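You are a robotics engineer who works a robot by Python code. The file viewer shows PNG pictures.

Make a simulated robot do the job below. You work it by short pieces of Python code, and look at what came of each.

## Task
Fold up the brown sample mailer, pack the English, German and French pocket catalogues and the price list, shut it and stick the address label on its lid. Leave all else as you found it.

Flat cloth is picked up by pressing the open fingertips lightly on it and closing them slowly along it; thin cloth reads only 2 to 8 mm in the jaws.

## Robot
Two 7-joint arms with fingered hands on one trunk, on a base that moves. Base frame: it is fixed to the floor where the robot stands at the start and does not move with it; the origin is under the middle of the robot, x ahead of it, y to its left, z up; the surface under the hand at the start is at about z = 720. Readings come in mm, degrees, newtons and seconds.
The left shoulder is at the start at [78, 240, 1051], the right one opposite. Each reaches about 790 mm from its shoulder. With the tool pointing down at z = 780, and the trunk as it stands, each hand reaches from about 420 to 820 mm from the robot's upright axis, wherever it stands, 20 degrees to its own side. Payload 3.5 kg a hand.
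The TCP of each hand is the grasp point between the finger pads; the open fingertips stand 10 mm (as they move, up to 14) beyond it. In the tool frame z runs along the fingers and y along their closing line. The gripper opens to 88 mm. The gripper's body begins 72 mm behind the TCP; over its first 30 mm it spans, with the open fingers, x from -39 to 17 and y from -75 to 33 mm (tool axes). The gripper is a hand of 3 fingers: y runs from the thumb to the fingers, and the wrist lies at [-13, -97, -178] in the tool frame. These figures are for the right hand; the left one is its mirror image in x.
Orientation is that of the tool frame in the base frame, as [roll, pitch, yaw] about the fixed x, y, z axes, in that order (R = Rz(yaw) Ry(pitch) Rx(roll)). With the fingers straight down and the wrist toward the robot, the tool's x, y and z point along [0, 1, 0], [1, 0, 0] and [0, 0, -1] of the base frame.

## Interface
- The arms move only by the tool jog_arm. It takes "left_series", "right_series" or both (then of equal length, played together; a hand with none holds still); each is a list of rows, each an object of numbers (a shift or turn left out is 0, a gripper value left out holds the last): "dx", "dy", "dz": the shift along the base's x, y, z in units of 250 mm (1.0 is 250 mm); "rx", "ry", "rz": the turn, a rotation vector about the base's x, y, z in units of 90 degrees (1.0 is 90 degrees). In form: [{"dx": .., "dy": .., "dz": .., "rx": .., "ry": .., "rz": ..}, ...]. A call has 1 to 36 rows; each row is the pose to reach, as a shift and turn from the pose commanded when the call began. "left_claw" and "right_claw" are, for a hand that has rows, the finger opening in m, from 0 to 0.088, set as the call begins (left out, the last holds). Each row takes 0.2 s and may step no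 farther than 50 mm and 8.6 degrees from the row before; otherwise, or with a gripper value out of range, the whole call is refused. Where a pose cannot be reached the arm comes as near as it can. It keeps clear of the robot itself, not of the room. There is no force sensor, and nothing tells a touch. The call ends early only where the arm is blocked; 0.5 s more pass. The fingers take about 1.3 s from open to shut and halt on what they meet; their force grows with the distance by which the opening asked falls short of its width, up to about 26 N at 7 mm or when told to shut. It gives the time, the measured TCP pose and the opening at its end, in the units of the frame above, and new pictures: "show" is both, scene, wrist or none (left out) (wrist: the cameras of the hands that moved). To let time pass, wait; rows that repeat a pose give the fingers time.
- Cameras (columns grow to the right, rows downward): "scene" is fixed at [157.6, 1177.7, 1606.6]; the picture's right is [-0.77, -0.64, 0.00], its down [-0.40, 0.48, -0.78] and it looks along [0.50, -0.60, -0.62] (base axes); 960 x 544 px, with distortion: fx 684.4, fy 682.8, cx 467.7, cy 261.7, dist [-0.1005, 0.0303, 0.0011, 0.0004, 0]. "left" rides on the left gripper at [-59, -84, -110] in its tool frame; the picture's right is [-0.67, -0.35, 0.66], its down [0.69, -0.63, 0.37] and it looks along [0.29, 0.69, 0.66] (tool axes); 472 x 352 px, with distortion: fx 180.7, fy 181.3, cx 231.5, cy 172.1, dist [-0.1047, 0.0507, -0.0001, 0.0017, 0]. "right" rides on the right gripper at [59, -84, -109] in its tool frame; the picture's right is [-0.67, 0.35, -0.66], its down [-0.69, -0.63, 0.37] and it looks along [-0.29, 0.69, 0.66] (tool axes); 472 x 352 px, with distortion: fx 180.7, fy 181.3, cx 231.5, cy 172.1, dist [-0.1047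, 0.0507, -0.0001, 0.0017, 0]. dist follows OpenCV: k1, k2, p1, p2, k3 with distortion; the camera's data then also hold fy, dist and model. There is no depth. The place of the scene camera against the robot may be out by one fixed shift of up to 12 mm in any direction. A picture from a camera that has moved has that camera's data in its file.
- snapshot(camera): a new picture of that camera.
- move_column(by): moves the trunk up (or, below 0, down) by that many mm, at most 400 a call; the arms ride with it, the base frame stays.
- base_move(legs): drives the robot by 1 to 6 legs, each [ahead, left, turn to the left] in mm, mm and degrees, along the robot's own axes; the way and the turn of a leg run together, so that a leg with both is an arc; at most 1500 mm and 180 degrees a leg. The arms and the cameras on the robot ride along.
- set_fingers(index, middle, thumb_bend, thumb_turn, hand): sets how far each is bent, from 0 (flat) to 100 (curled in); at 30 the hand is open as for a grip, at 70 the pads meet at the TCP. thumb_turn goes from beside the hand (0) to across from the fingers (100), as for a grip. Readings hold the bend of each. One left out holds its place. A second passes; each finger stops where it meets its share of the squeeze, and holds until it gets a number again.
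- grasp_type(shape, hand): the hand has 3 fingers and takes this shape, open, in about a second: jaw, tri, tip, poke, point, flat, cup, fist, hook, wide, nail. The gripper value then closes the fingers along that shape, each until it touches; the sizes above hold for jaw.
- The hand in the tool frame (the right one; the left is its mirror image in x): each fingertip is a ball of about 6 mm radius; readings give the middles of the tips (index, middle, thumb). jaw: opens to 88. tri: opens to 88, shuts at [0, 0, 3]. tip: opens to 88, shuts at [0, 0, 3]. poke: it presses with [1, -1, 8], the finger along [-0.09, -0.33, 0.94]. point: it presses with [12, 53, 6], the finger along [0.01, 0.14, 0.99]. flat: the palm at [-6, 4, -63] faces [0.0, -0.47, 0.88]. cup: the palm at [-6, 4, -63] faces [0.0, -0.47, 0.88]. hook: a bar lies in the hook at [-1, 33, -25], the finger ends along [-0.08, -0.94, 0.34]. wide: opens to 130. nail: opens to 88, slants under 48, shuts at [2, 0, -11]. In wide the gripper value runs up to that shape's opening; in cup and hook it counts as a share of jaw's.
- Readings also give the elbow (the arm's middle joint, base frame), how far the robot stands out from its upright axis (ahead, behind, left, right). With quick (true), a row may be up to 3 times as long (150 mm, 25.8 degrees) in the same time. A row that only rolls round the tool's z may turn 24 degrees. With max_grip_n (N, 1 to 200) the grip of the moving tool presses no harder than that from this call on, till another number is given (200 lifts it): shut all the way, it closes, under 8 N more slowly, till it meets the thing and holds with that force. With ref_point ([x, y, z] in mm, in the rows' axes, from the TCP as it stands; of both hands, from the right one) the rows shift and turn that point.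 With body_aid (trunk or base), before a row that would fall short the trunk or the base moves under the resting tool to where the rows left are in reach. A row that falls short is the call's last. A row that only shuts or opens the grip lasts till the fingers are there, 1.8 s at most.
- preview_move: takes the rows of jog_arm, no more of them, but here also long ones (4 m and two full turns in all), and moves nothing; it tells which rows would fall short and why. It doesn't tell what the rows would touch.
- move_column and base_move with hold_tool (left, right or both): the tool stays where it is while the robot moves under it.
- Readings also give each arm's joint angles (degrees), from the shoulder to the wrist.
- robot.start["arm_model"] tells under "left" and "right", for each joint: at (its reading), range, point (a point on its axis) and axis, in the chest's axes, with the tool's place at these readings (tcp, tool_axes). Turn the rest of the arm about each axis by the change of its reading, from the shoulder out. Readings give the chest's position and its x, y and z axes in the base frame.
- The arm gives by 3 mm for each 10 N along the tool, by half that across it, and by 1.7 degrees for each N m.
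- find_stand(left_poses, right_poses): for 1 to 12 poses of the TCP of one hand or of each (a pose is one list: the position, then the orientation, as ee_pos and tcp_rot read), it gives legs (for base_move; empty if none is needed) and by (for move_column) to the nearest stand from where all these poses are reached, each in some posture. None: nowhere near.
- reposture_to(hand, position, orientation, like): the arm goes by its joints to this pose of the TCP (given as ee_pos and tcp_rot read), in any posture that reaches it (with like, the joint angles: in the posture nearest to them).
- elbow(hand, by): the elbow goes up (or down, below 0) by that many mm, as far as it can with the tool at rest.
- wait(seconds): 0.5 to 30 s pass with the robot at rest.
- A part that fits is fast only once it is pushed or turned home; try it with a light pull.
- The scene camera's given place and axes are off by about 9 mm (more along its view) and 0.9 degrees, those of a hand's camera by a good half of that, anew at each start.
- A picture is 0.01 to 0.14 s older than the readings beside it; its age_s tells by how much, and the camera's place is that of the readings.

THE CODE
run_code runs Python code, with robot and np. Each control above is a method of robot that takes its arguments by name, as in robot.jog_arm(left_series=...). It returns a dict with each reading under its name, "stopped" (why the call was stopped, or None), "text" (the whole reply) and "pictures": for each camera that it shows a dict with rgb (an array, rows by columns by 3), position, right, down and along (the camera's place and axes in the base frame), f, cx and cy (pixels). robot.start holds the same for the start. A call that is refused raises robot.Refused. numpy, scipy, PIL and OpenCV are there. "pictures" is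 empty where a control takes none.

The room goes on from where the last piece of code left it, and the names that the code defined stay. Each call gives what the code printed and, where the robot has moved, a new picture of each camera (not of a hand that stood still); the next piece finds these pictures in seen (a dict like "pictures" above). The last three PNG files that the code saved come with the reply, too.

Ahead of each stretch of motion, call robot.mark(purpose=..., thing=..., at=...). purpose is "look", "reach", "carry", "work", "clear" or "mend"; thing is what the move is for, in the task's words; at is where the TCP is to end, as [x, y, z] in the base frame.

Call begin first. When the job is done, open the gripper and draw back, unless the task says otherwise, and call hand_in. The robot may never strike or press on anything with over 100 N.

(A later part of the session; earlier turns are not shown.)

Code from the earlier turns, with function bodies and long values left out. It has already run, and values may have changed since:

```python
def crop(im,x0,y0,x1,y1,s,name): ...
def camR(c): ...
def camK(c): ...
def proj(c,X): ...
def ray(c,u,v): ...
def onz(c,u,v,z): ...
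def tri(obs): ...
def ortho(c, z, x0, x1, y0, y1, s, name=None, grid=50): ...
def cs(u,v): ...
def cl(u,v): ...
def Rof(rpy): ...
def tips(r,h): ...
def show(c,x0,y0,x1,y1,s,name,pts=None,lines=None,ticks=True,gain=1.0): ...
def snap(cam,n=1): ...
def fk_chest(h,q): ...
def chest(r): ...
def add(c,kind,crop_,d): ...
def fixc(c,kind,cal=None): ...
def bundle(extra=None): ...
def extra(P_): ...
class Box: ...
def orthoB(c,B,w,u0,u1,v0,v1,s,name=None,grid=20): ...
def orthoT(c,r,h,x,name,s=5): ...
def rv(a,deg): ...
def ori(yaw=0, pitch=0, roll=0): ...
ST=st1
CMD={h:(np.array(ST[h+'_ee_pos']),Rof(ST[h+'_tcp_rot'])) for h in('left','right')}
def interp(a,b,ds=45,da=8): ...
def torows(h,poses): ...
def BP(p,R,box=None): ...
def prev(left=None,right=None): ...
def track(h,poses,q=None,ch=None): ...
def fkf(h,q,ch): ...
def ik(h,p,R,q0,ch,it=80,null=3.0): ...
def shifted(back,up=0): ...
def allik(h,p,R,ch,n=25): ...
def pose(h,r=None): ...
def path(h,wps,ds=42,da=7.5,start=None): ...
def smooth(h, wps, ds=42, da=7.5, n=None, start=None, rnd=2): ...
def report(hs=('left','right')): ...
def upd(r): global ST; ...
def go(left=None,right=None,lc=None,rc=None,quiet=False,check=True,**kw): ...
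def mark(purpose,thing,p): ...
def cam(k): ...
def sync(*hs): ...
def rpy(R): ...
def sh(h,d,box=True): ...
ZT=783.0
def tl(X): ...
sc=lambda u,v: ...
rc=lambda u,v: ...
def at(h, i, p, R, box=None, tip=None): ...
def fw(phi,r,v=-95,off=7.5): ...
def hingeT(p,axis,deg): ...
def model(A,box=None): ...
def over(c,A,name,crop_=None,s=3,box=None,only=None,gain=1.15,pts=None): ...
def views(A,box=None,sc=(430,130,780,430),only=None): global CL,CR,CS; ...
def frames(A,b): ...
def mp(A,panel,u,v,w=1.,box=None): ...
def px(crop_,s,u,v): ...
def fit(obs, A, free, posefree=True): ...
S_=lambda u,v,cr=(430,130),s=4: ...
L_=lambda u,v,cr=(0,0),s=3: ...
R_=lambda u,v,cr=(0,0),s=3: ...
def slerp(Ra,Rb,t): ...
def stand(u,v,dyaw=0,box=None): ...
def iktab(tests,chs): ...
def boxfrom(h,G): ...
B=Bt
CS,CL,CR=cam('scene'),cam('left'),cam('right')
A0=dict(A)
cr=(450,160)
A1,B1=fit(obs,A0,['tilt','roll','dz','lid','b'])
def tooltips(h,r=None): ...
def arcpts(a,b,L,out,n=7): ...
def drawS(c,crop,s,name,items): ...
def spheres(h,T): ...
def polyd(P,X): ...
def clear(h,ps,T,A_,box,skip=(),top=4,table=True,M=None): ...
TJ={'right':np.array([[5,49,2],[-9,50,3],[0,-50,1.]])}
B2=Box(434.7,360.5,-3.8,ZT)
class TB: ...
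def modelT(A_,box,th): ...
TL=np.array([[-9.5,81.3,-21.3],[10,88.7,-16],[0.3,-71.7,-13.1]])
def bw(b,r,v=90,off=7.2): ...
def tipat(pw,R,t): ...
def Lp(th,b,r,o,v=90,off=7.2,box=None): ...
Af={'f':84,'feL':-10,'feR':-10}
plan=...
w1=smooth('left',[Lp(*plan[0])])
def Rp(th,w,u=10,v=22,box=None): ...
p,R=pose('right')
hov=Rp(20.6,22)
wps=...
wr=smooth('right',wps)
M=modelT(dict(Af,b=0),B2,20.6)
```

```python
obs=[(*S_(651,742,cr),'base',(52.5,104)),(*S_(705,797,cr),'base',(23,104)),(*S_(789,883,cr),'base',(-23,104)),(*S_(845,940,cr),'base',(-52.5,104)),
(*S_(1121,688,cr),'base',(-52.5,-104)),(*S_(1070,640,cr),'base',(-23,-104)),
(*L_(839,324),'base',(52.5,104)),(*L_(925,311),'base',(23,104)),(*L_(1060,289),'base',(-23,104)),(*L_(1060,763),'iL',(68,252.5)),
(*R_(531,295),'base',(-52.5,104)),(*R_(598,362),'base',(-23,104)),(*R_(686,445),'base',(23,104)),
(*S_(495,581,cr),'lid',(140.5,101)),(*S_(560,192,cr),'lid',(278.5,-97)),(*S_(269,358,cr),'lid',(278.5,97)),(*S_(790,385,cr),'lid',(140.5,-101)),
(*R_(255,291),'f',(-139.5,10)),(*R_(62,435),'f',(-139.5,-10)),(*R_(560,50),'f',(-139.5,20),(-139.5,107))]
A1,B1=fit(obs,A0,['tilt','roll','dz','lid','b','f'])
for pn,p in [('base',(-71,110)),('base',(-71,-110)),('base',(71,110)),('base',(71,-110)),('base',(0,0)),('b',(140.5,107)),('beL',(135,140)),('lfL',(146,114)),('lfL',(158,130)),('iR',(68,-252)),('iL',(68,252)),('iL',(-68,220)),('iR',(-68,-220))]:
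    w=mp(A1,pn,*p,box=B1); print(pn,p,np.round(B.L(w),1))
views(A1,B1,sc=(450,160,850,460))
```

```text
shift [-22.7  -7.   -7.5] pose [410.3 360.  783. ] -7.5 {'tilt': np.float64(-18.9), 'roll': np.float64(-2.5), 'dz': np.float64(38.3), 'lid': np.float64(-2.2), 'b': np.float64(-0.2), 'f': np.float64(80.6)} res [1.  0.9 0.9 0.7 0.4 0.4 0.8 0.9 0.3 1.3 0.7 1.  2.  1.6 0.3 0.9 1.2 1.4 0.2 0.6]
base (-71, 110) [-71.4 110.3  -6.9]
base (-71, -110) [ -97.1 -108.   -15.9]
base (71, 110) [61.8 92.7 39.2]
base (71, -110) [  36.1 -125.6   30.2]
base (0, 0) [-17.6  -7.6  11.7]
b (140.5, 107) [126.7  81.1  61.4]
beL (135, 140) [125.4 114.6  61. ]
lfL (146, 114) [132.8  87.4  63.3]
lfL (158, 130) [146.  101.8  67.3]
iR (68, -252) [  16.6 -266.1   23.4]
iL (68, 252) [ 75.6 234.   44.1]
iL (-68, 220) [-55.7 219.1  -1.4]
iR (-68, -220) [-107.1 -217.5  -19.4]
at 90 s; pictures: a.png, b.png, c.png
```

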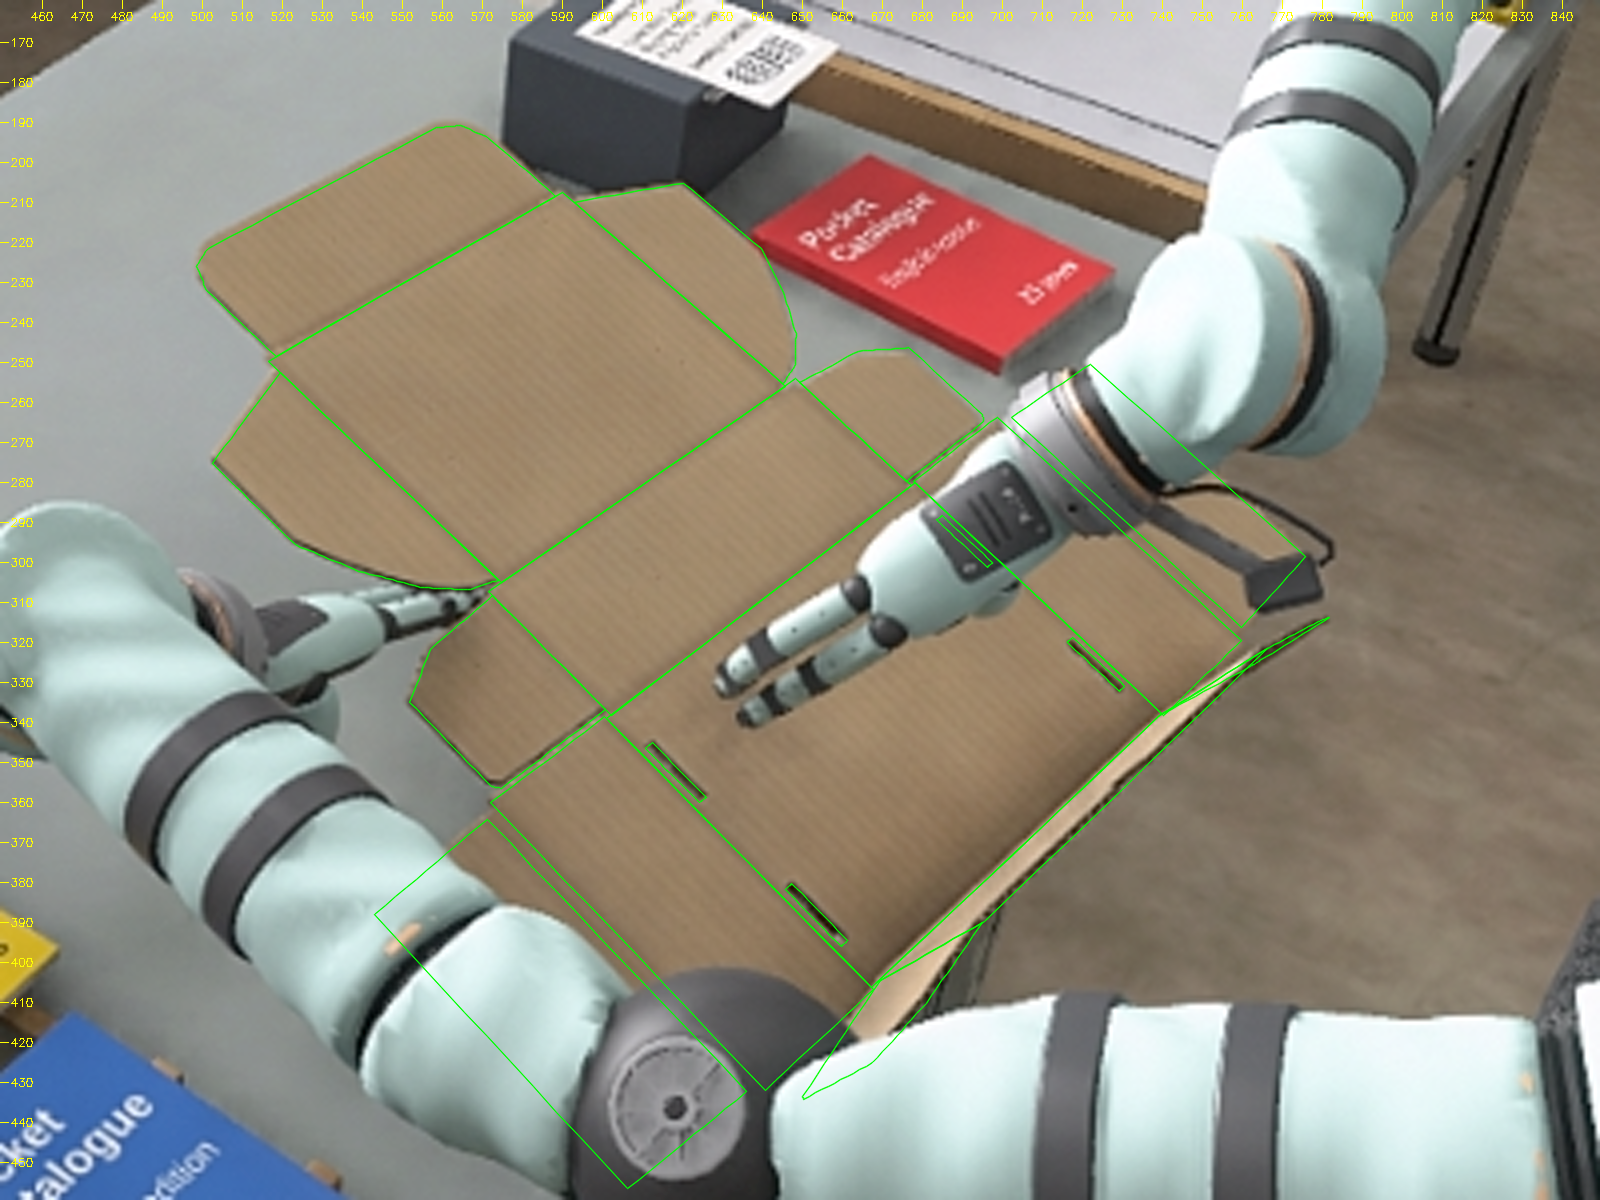

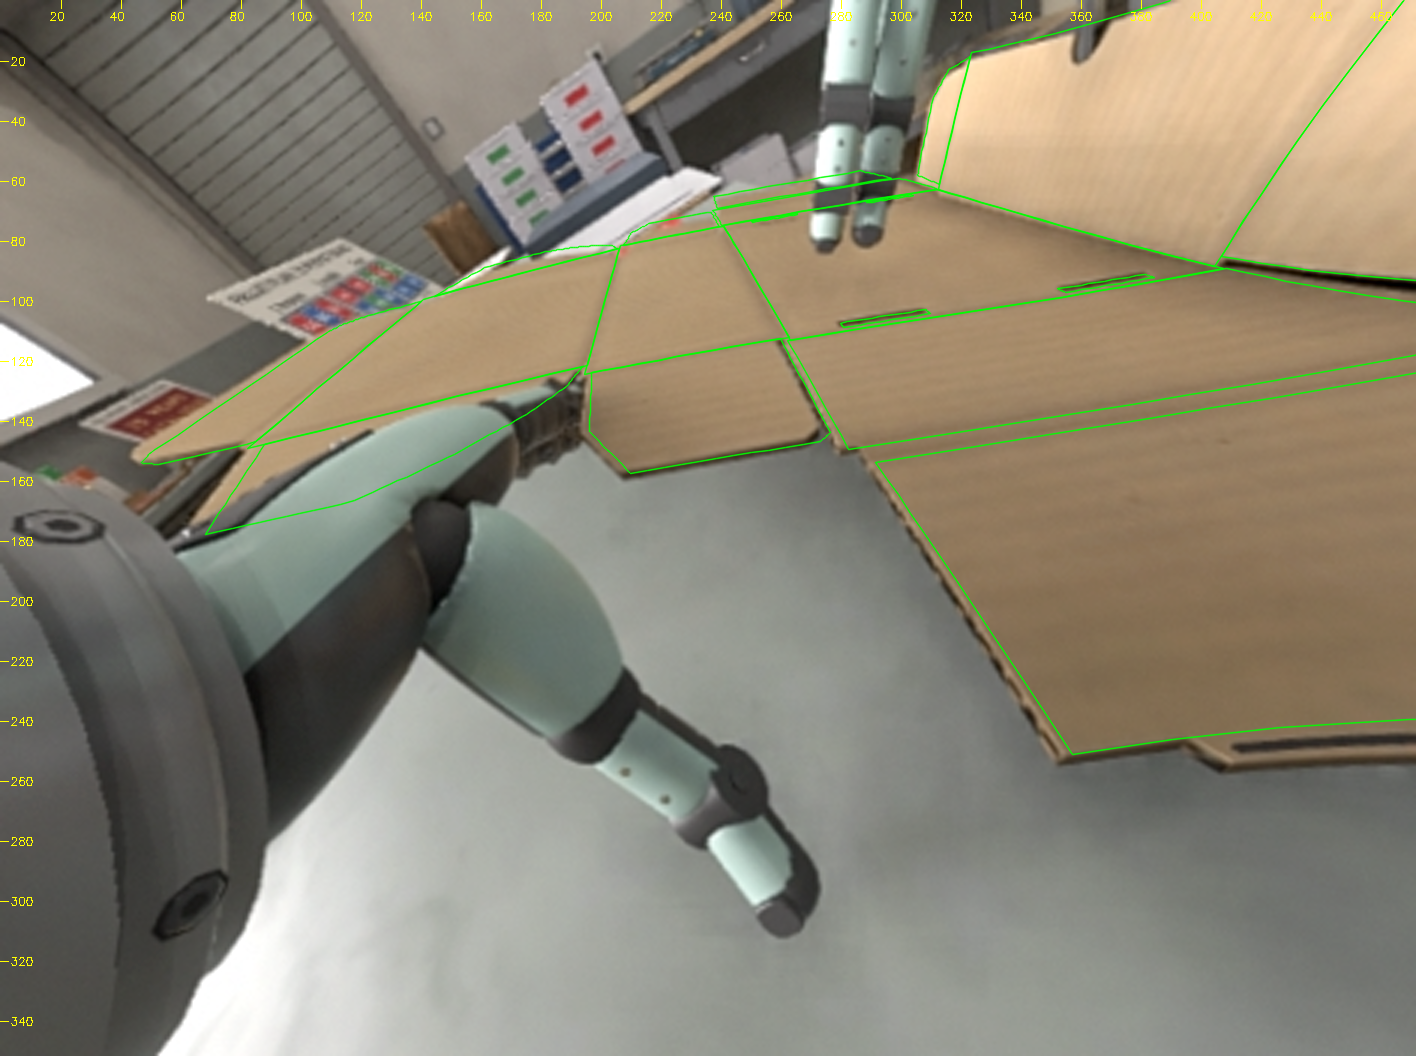

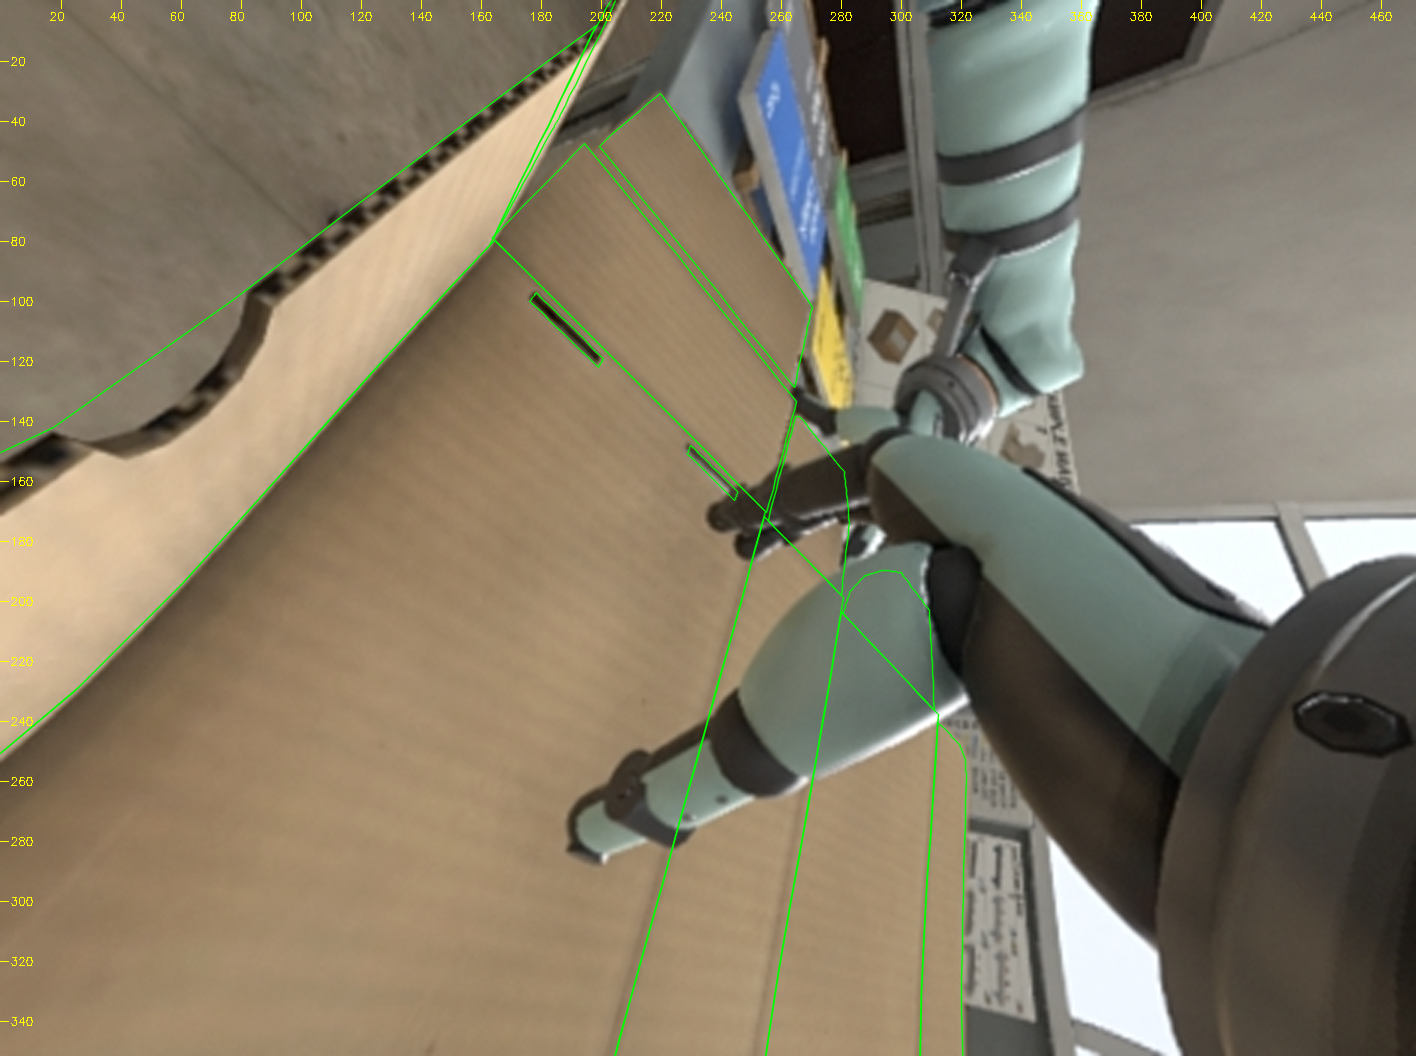

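```python
B2=Box(418,359.4,-7.1,ZT)
T0=TB(B2,19.1)
print([T0.L(t).round(1) for t in tips(ST,'left')],[T0.L(t).round(1) for t in tips(ST,'right')])
print(T0.L(mp(A1,'b',140.5,107,box=B1)),T0.L(mp(A1,'base',28,70,box=B1)),T0.L(mp(A1,'base',0,-26,box=B1)))
sync('left')
plan=[(17.5,4,65,(-80,10.5,-18),99,16),(15,13,60,(-81,10.5,-18),92,14),(12.5,22,59,(-82,10,-18),91,13),(10,31,59,(-83,10,-18),91,12.5)]
for x in plan:
    ps=Lp(*x); M=modelT(dict(Af,b=x[1]),B2,x[0])
    print(x[:2],B.L(ps[0]+ps[1]@TL[0]).round(),clear('left',ps,TL,None,B2,M=M,top=5), B.L(Rp(x[0],8,u=14)[0]).round())
print(clear('right',Rp(0,8,u=14),TJ['right'],dict(Af,b=118),B2,skip=('base',),table=False))
print(B.L(pose('right')[0]),B.L(Rp(19.1,8,u=14)[0]))
```

```text
[array([138.9, 103.5, -12.7]), array([153.9,  95.9, -27.2]), array([100.7, 248.4, -43.9])] [array([34. , 73.3, 23.3]), array([48.2, 70.6, 25. ]), array([ 16. , -23.6,  35. ])]
[140.38009667 106.89960073   2.83280594] [27.86883265 69.93523444  3.08659286] [ -0.1616531  -26.05586414   3.05721405]
(17.5, 4) [128.  74.  43.] [(-2.7, 'lfL', 'idx4'), (-0.5, 'table', 'th7'), (0.3, 'beL', 'idx5'), (2.0, 'b', 'idx5'), (5.3, 'lid', 'idx6')] [-4. 13. 28.]
(15, 13) [122.  67.  45.] [(-4.7, 'lfL', 'idx4'), (-3.8, 'b', 'idx5'), (-3.3, 'beL', 'idx5'), (1.6, 'table', 'th7'), (1.8, 'lid', 'idx5')] [-3. 13. 26.]
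(12.5, 22) [119.  67.  47.] [(-6.4, 'lfL', 'idx4'), (-3.8, 'b', 'idx5'), (-2.9, 'beL', 'idx5'), (0.7, 'lid', 'idx5'), (5.1, 'table', 'th7')] [-2. 13. 23.]
(10, 31) [117.  67.  49.] [(-6.4, 'lfL', 'idx4'), (-2.7, 'b', 'idx5'), (-1.5, 'beL', 'idx5'), (1.0, 'lid', 'idx5'), (7.1, 'table', 'th7')] [-1. 13. 21.]
[(9.0, 'tuck', 'wrist'), (11.1, 'lid', 'wrist'), (13.3, 'b', 'mid4'), (20.4, 'f', 'stalk')]
[ 1.6 13.5 48.2] [-4.3363967  12.50088196 29.88312303]
at 90 s; pictures: none, as the robot has not moved
```

```python
plan=[(17.5,4,65,(-80,8.5,-18),99,14),(15,13,60,(-81,8.5,-18),92,13),(12.5,22,59,(-82,9,-18),91,12.5),(10,31,59,(-83,9,-18),91,12.5)]
wr=smooth('right',[Rp(19.1,9,u=14)],n=2)
wl=[CMD['left']]*len(wr)
wr+= [Rp(x[0],8,u=14) for x in plan]; wl+=[Lp(*x) for x in plan]
mark('work','brown sample mailer (fold up the back wall)',wl[-1])
go(left=wl,right=wr,quiet=True)
report()
views(dict(Af,f=81,b=31,tilt=-10,dz=17),B2,sc=(450,130,850,430))
```

```text
left tcp [117.1 144.7  14.8] err [1.2 0.9 0.8] [0.3 0.5 1. ] open 136.1 tips [[119.3, 68.8, 48.1], [135.2, 61.0, 36.8], [116.8, 217.6, 16.7]] q [74.0, 34.0, -32.0, 46.0, 138.0, -113.0, -25.0]
right tcp [-1.4 12.8 24.7] err [-0.7  0.3  3.8] [ 0.9 -0.2  0.3] open 81.7 tips [[15.7, 59.0, 24.2], [26.4, 54.1, 28.2], [-21.3, -32.5, 21.7]] q [100.0, 45.0, -93.0, 123.0, 49.0, -69.0, 68.0]
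at 92 s; pictures: scene, right, left, a.png, b.png, c.png
```

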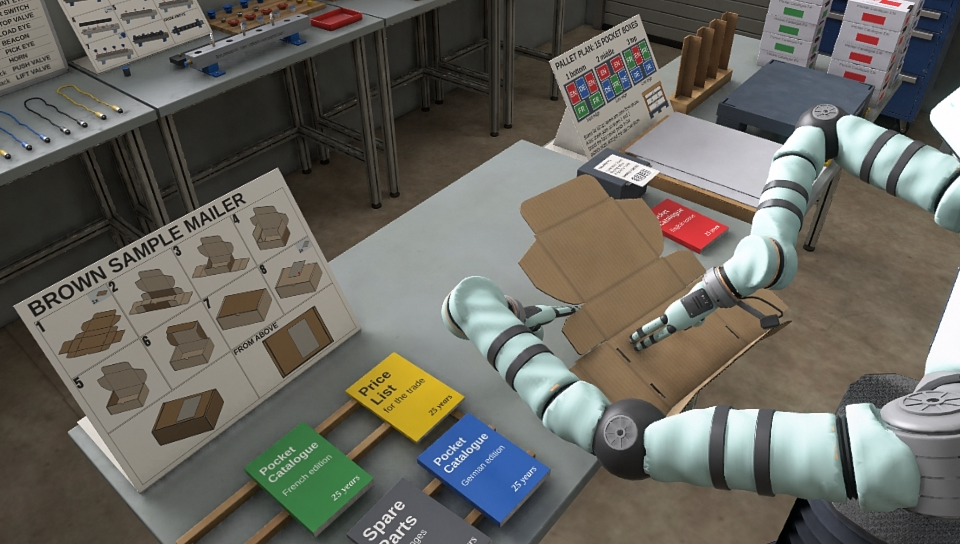

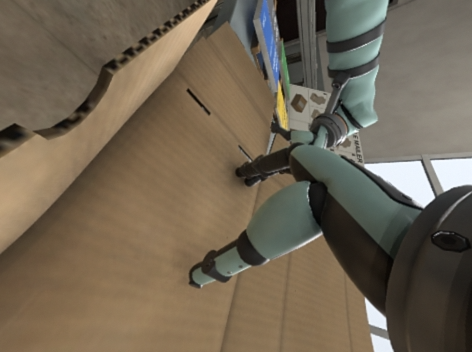

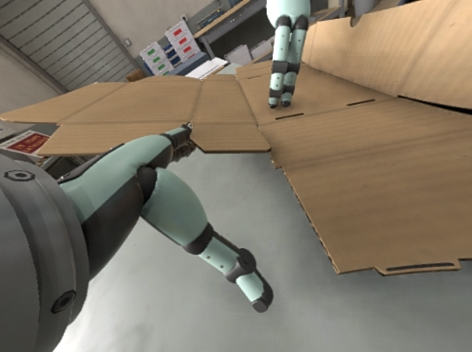

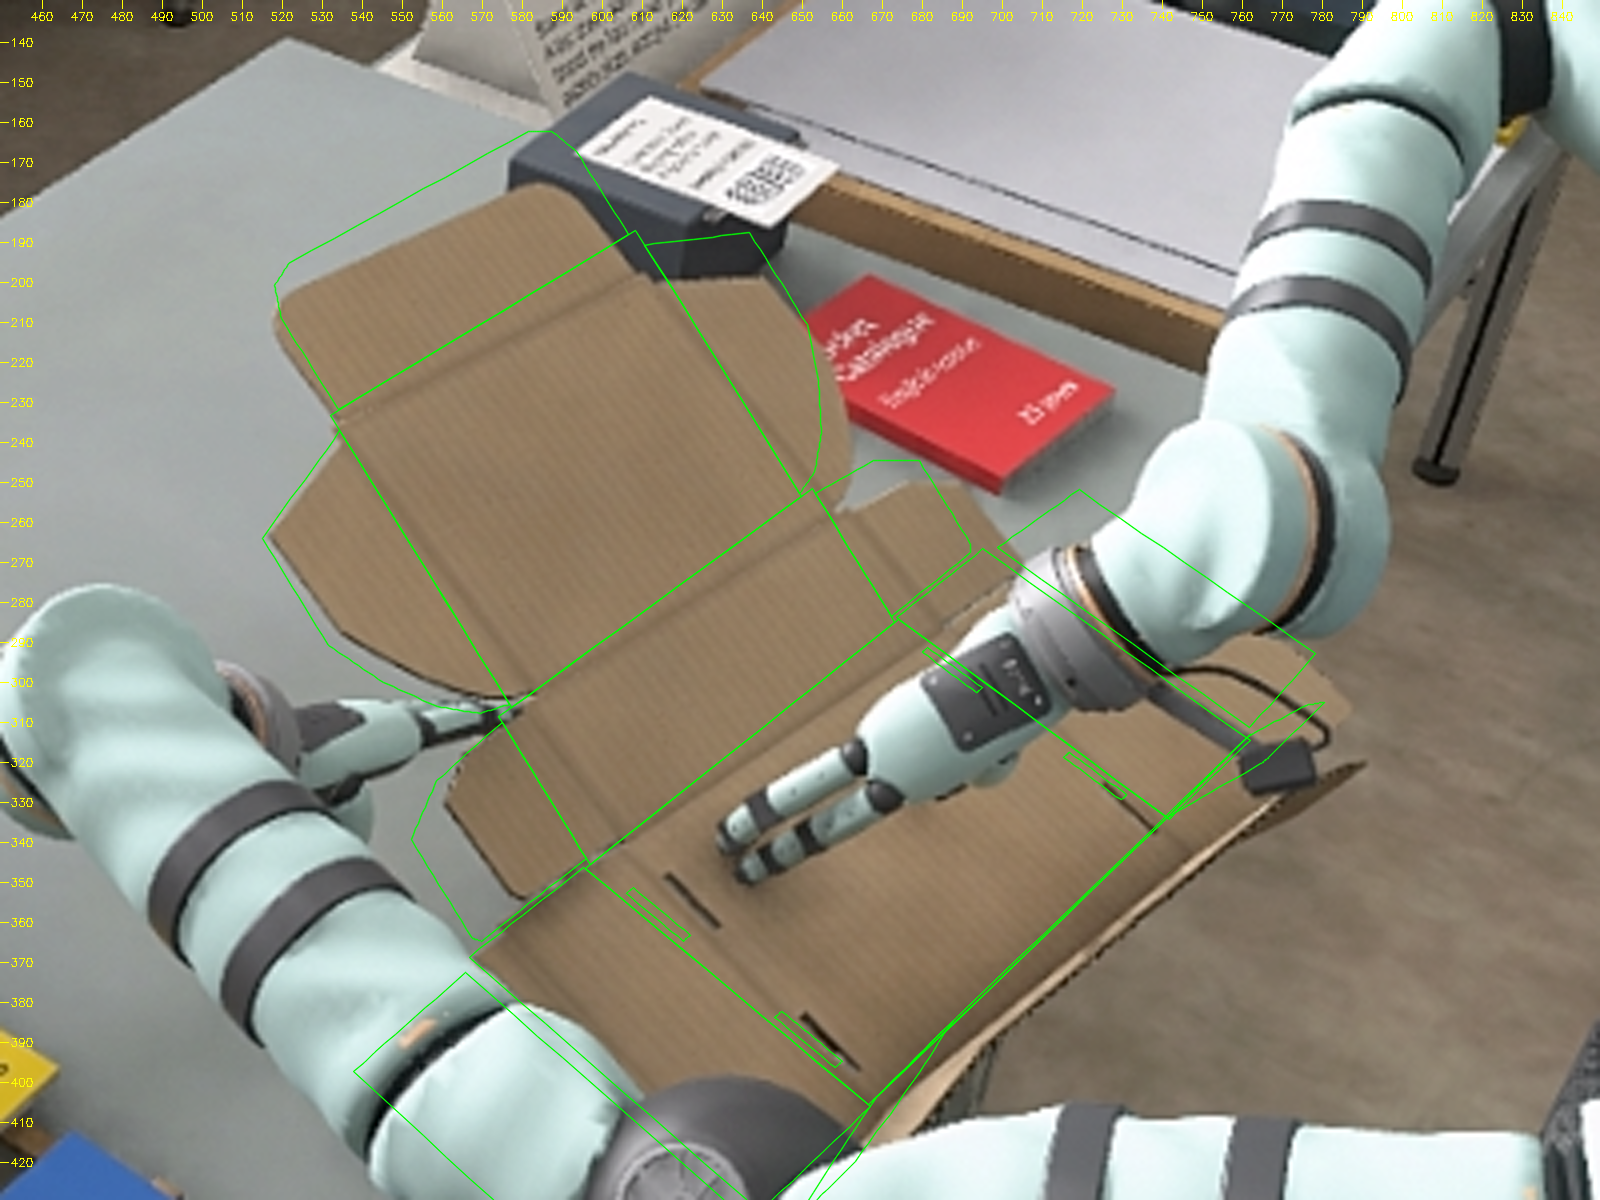

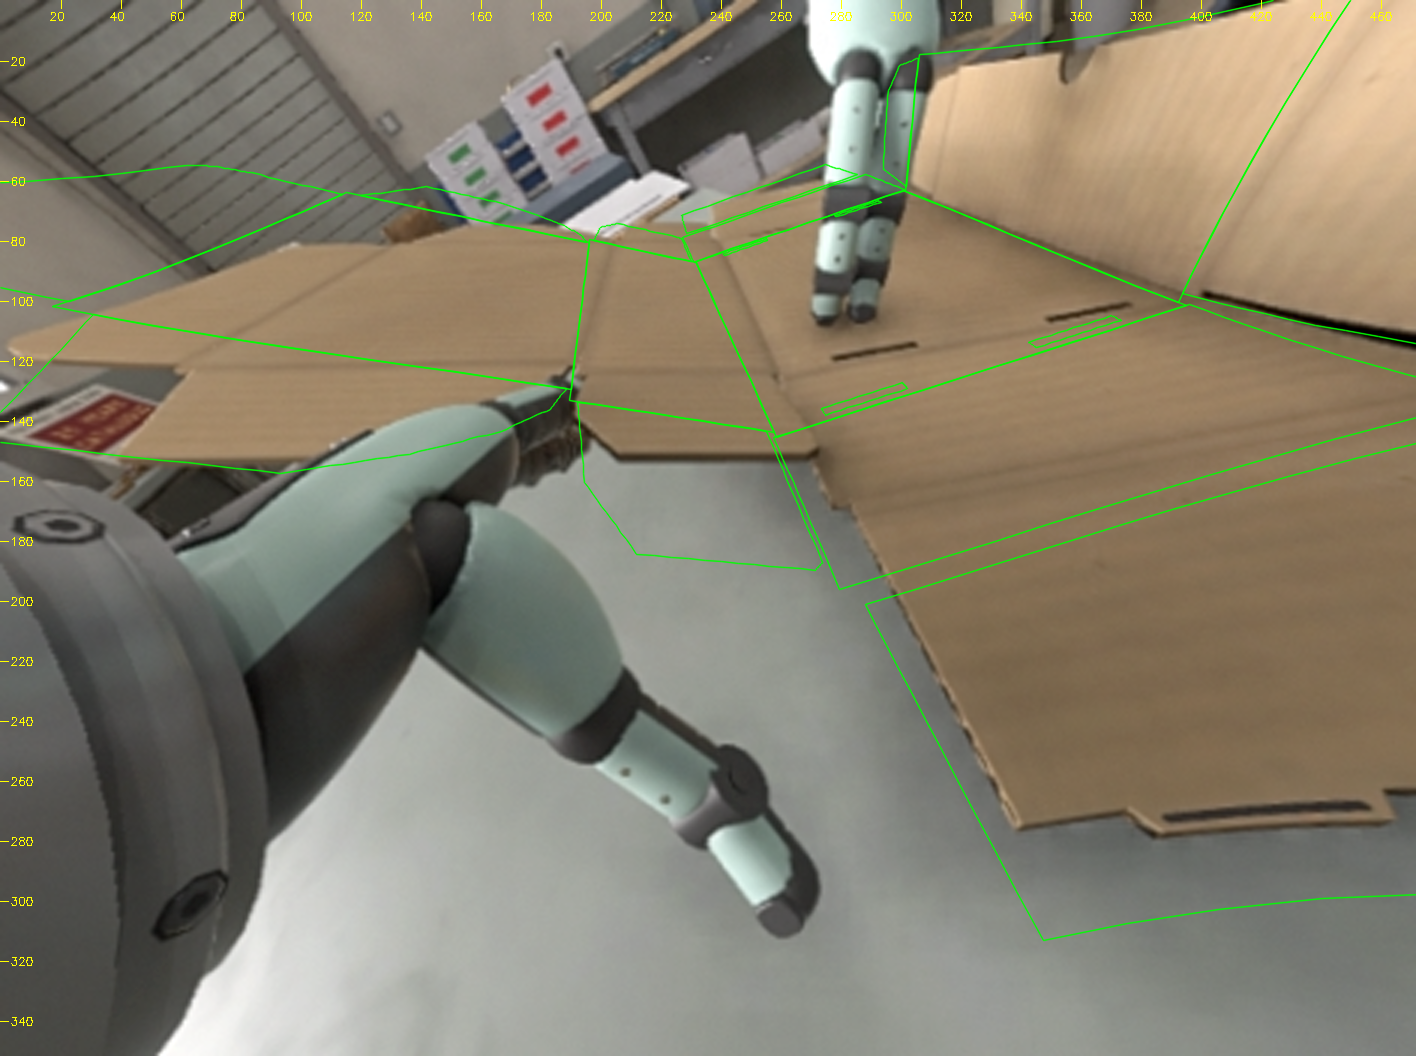

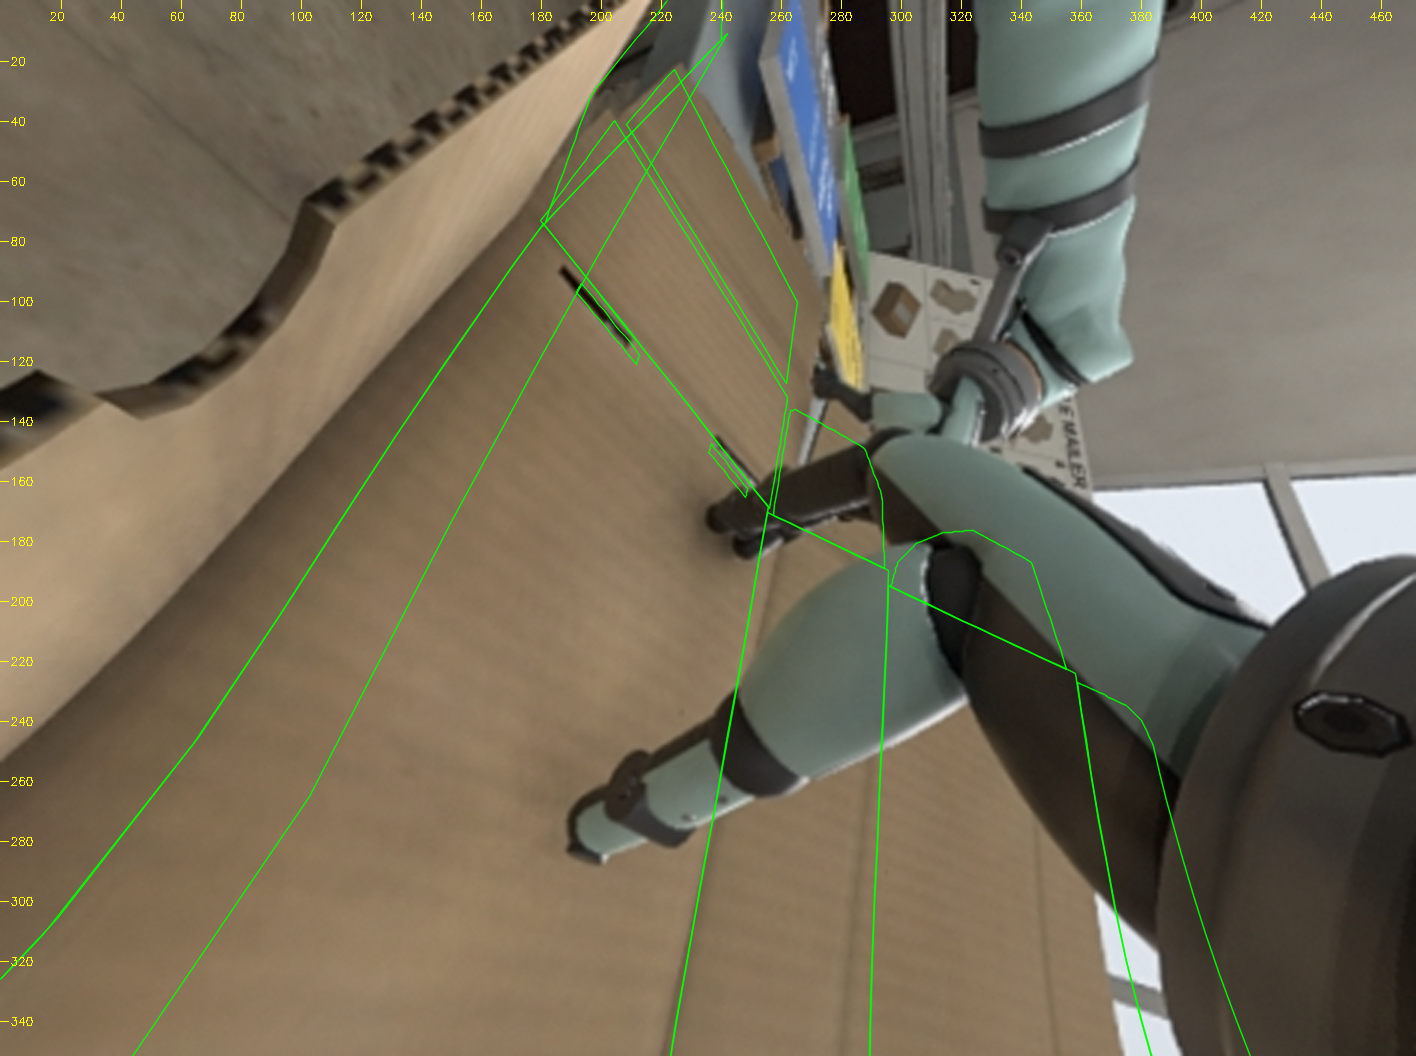

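```python
cr=(450,130)
obs=[(*S_(667,874,cr),'base',(52.5,104)),(*S_(720,927,cr),'base',(23,104)),(*S_(802,1014,cr),'base',(-23,104)),(*S_(859,1070,cr),'base',(-52.5,104)),
(*S_(1156,833,cr),'base',(-52.5,-104)),(*S_(1105,787,cr),'base',(-23,-104)),
(*L_(833,358),'base',(52.5,104)),(*L_(917,344),'base',(23,104)),(*L_(1047,319),'base',(-23,104)),(*L_(1131,304),'base',(-52.5,104)),(*L_(1018,825),'iL',(68,252.5)),
(*R_(561,268),'base',(-52.5,104)),(*R_(630,345),'base',(-23,104)),(*R_(716,437),'base',(23,104)),
(*S_(535,697,cr),'lid',(140.5,101)),(*S_(637,273,cr),'lid',(278.5,-97)),(*S_(340,425,cr),'lid',(278.5,97)),(*S_(838,512,cr),'lid',(140.5,-101)),(*L_(178,371),'lid',(278.5,97)),(*L_(619,459),'beL',(120,174)),
(*R_(318,208),'f',(-139.5,10)),(*R_(38,380),'f',(-139.5,-10)),(*R_(560,30),'f',(-139.5,20),(-139.5,107))]
A1,B1=fit(obs,dict(A0,b=20,tilt=-12,dz=25),['tilt','roll','dz','lid','b','f','beL'])
for pn,p in [('base',(-71,110)),('base',(-71,-110)),('base',(71,110)),('base',(71,-110)),('base',(0,0)),('b',(140.5,107)),('beL',(135,140)),('lfL',(146,114)),('lfL',(158,130)),('iR',(68,-252)),('iL',(68,252)),('iL',(-68,220)),('iR',(-68,-220))]:
    w=mp(A1,pn,*p,box=B1); print(pn,p,np.round(B.L(w),1))
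F=frames(A1,B1)
def inpanel(F,pn,w): return (np.linalg.inv(F[pn])@np.r_[w,1])[:3]
print([inpanel(F,'b',t).round(1) for t in tips(ST,'left')],[inpanel(F,'base',t).round(1) for t in tips(ST,'right')])
print(clear('left',pose('left'),tooltips('left'),A1,B1,top=6))
show(CS,530,280,610,340,16,'a.png'); show(CL,150,100,230,170,14,'b.png',gain=1.3)
```

```text
shift [-32.5 -10.  -10.4] pose [400.5 357.  783. ] -10.4 {'tilt': np.float64(-16.7), 'roll': np.float64(-3.1), 'dz': np.float64(31.1), 'lid': np.float64(1.4), 'b': np.float64(10.4), 'f': np.float64(80.8), 'beL': np.float64(8.6)} res [0.6 0.1 0.7 0.6 0.9 2.  0.3 0.5 0.7 1.  1.1 0.4 0.6 1.5 0.7 2.5 0.3 0.6 1.  2.2 1.5 0.5 0.1]
base (-71, 110) [-76.9 110.   -8.7]
base (-71, -110) [-113.2 -106.7  -20.1]
base (71, 110) [56.9 85.4 32.1]
base (71, -110) [  20.6 -131.3   20.6]
base (0, 0) [-28.1 -10.7   6. ]
b (140.5, 107) [117.2  70.5  63.5]
beL (135, 140) [115.5 103.8  67.2]
lfL (146, 114) [123.1  76.5  66.5]
lfL (158, 130) [136.1  90.2  73.1]
iR (68, -252) [  -5.7 -270.6   12.3]
iL (68, 252) [ 77.6 225.7  38.6]
iL (-68, 220) [-55.8 217.8  -2.1]
iR (-68, -220) [-128.6 -215.6  -25. ]
[array([135.7, 104.8, -13.8]), array([145.7,  99.2, -31.3]), array([ 93.7, 249.3, -36.1])] [array([34.4, 76.8,  5.5]), array([46.6, 74. ,  6.3]), array([ 14.8, -19.6,  14.1])]
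[(-1.8, 'lfL', 'idx5'), (2.4, 'beL', 'idx5'), (3.0, 'b', 'idx6'), (8.5, 'lid', 'idx6'), (10.7, 'table', 'th7'), (39.1, 'iL', 'th6')]
at 92 s; pictures: a.png, b.png
```

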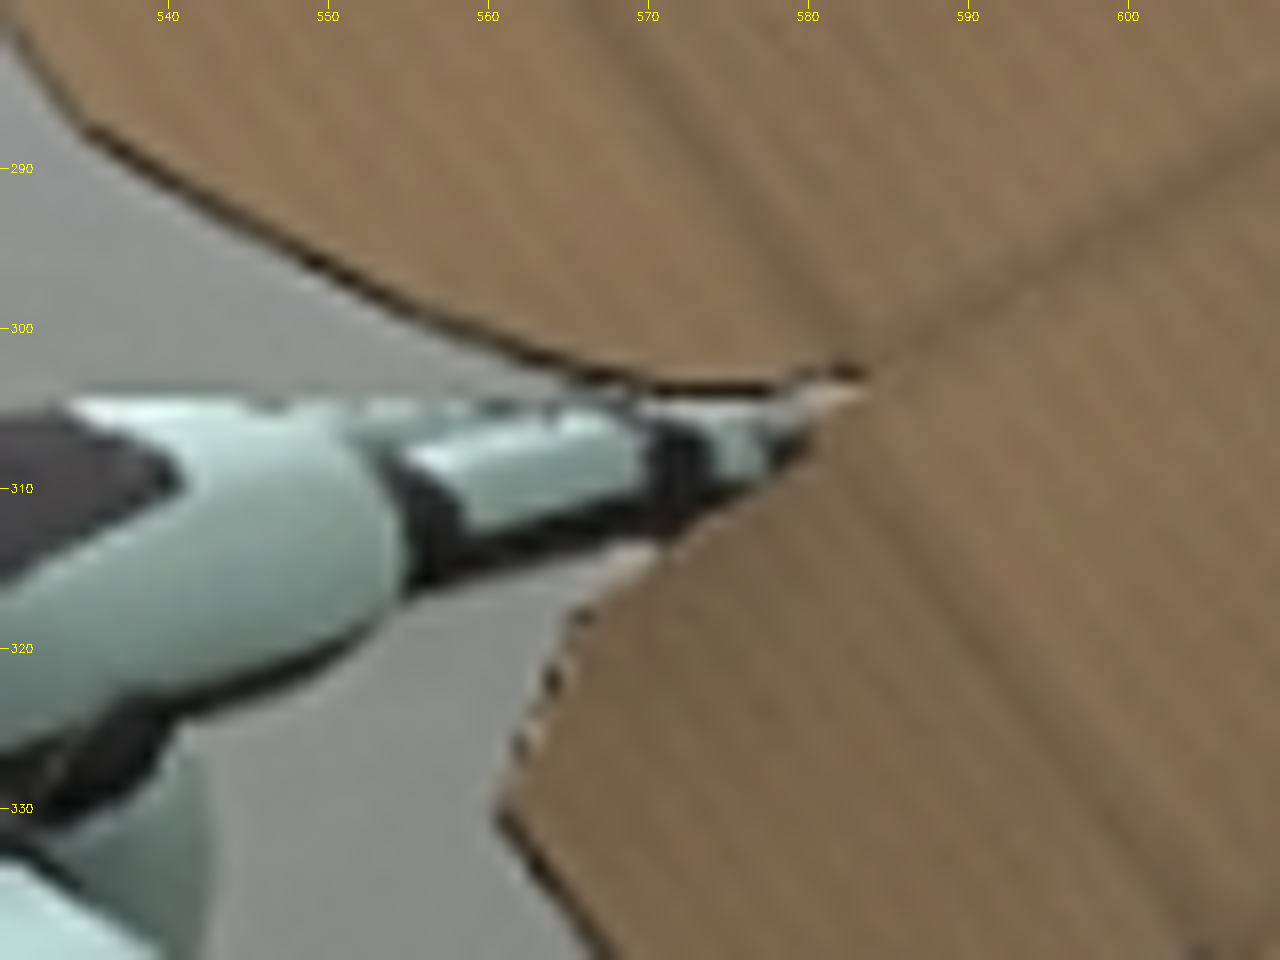

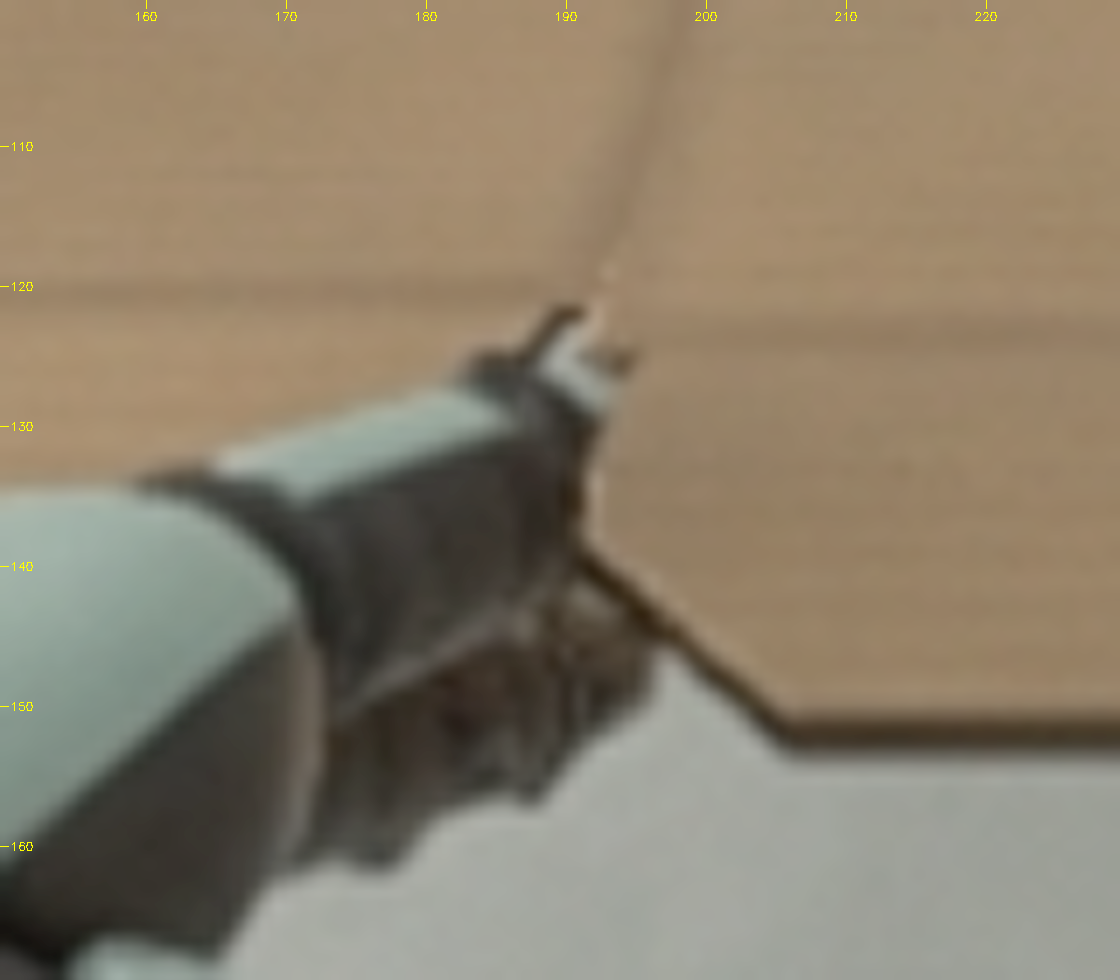

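```python
Bc=Box(406.1,356.3,-10.0,ZT); Tc=TB(Bc,17)
print([Tc.L(t).round(1) for t in tips(ST,'left')],bw(10.4,65,104.8,13.8),[Tc.L(t).round(1) for t in tips(ST,'right')])
RL=CMD['left'][1]; RR=CMD['right'][1]
TLn=tooltips('left')[0]; TRn=tooltips('right')[0]
l0=CMD['left'][0]+RL@TLn; r0=CMD['right'][0]+RR@TRn
dl=l0-Tc.W(bw(10.4,65,104.8,13.8)); dr=r0-Tc.W((34.4,76.8,8)); print(dl,dr)
wl=[];wr=[]
for t in np.linspace(0,1,5)[1:]:
    bx=Box(406.1+22*t,356.3-3*t,-10+1*t,ZT); T=TB(bx,17-4.5*t)
    wl.append(tipat(T.W(bw(10.4+8*t,65,104.8-1*t,13.8))+dl,RL,TLn))
    wr.append(tipat(T.W((34.4,76.8,8))+dr,RR,TRn))
    print(B.L(wl[-1][0]+RL@TLn).round(1),B.L(wr[-1][0]+RR@TRn).round(1))
print(prev(left=wl,right=wr))
```

```text
[array([137.1, 104.9,  -1.2]), array([150.1,  99.3, -16.6]), array([ 99.8, 249.4, -30.5])] [137.42330981 104.8         -0.83954186] [array([34.3, 76.9,  6.2]), array([46.5, 74. ,  7. ]), array([ 14.7, -19.6,  14.7])]
[-2.98714726 -0.58412886 -0.80991316] [ 1.32289921 -0.31980452 -6.27204857]
[121.7  67.7  48.1] [22.1 58.1 19.9]
[127.   67.4  48.4] [27.6 57.5 20. ]
[132.2  67.1  48.4] [33.1 57.  19.9]
[137.4  66.8  48.3] [38.7 56.5 19.5]
every row is in reach
left fingertips at the last pose, as now bent (base frame): [[571.0, 433.0, 832.0], [587.0, 426.0, 823.0], [570.0, 582.0, 801.0]]
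right fingertips at the last pose, as now bent (base frame): [[472.0, 425.0, 802.0], [484.0, 419.0, 808.0], [434.0, 331.0, 802.0]]
at 92 s; pictures: scene
```

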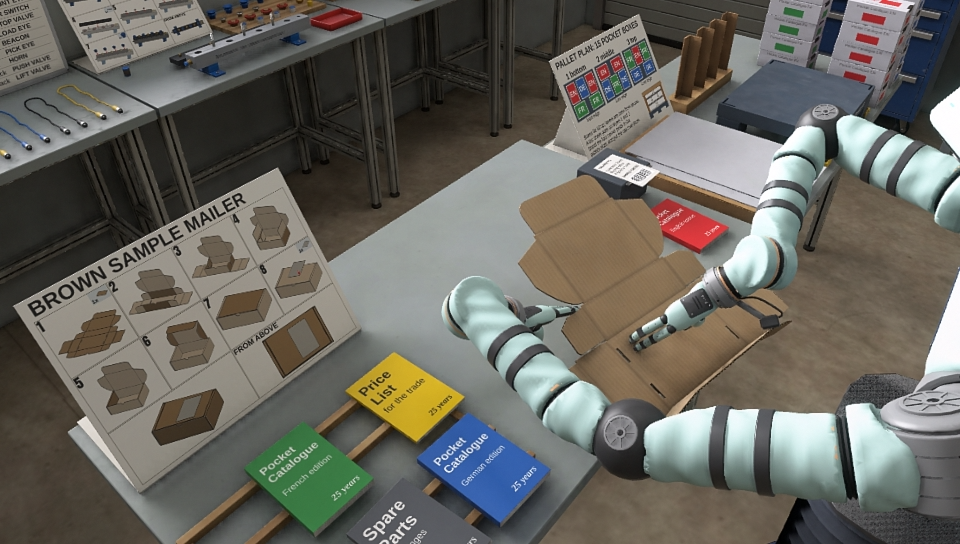

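```python
mark('mend','brown sample mailer (draw the blank back onto the table)',wl[-1])
go(left=wl,right=wr,quiet=True)
report()
Bx=Box(428.1,353.3,-9,ZT)
views(dict(Af,f=81,b=18,tilt=-12.5,dz=23,roll=-2),Box(425,353.3,-9,ZT),sc=(450,130,850,430))
```

```text
left tcp [137.  143.9  15.9] err [0.2 1.3 1.3] [ 0.7 -0.1 -0.2] open 140.0 tips [[144.9, 63.9, 51.5], [154.6, 58.4, 40.3], [138.2, 216.7, 18.3]] q [82.0, 29.0, -32.0, 30.0, 137.0, -117.0, -32.0]
right tcp [22.9 11.1 23.3] err [1.5 0.8 2.5] [ 0.7 -0.2  0.1] open 83.3 tips [[41.0, 58.3, 22.1], [53.4, 53.4, 27.7], [2.0, -35.4, 20.1]] q [102.0, 45.0, -94.0, 119.0, 50.0, -64.0, 64.0]
at 94 s; pictures: scene, right, left, a.png, b.png, c.png
```

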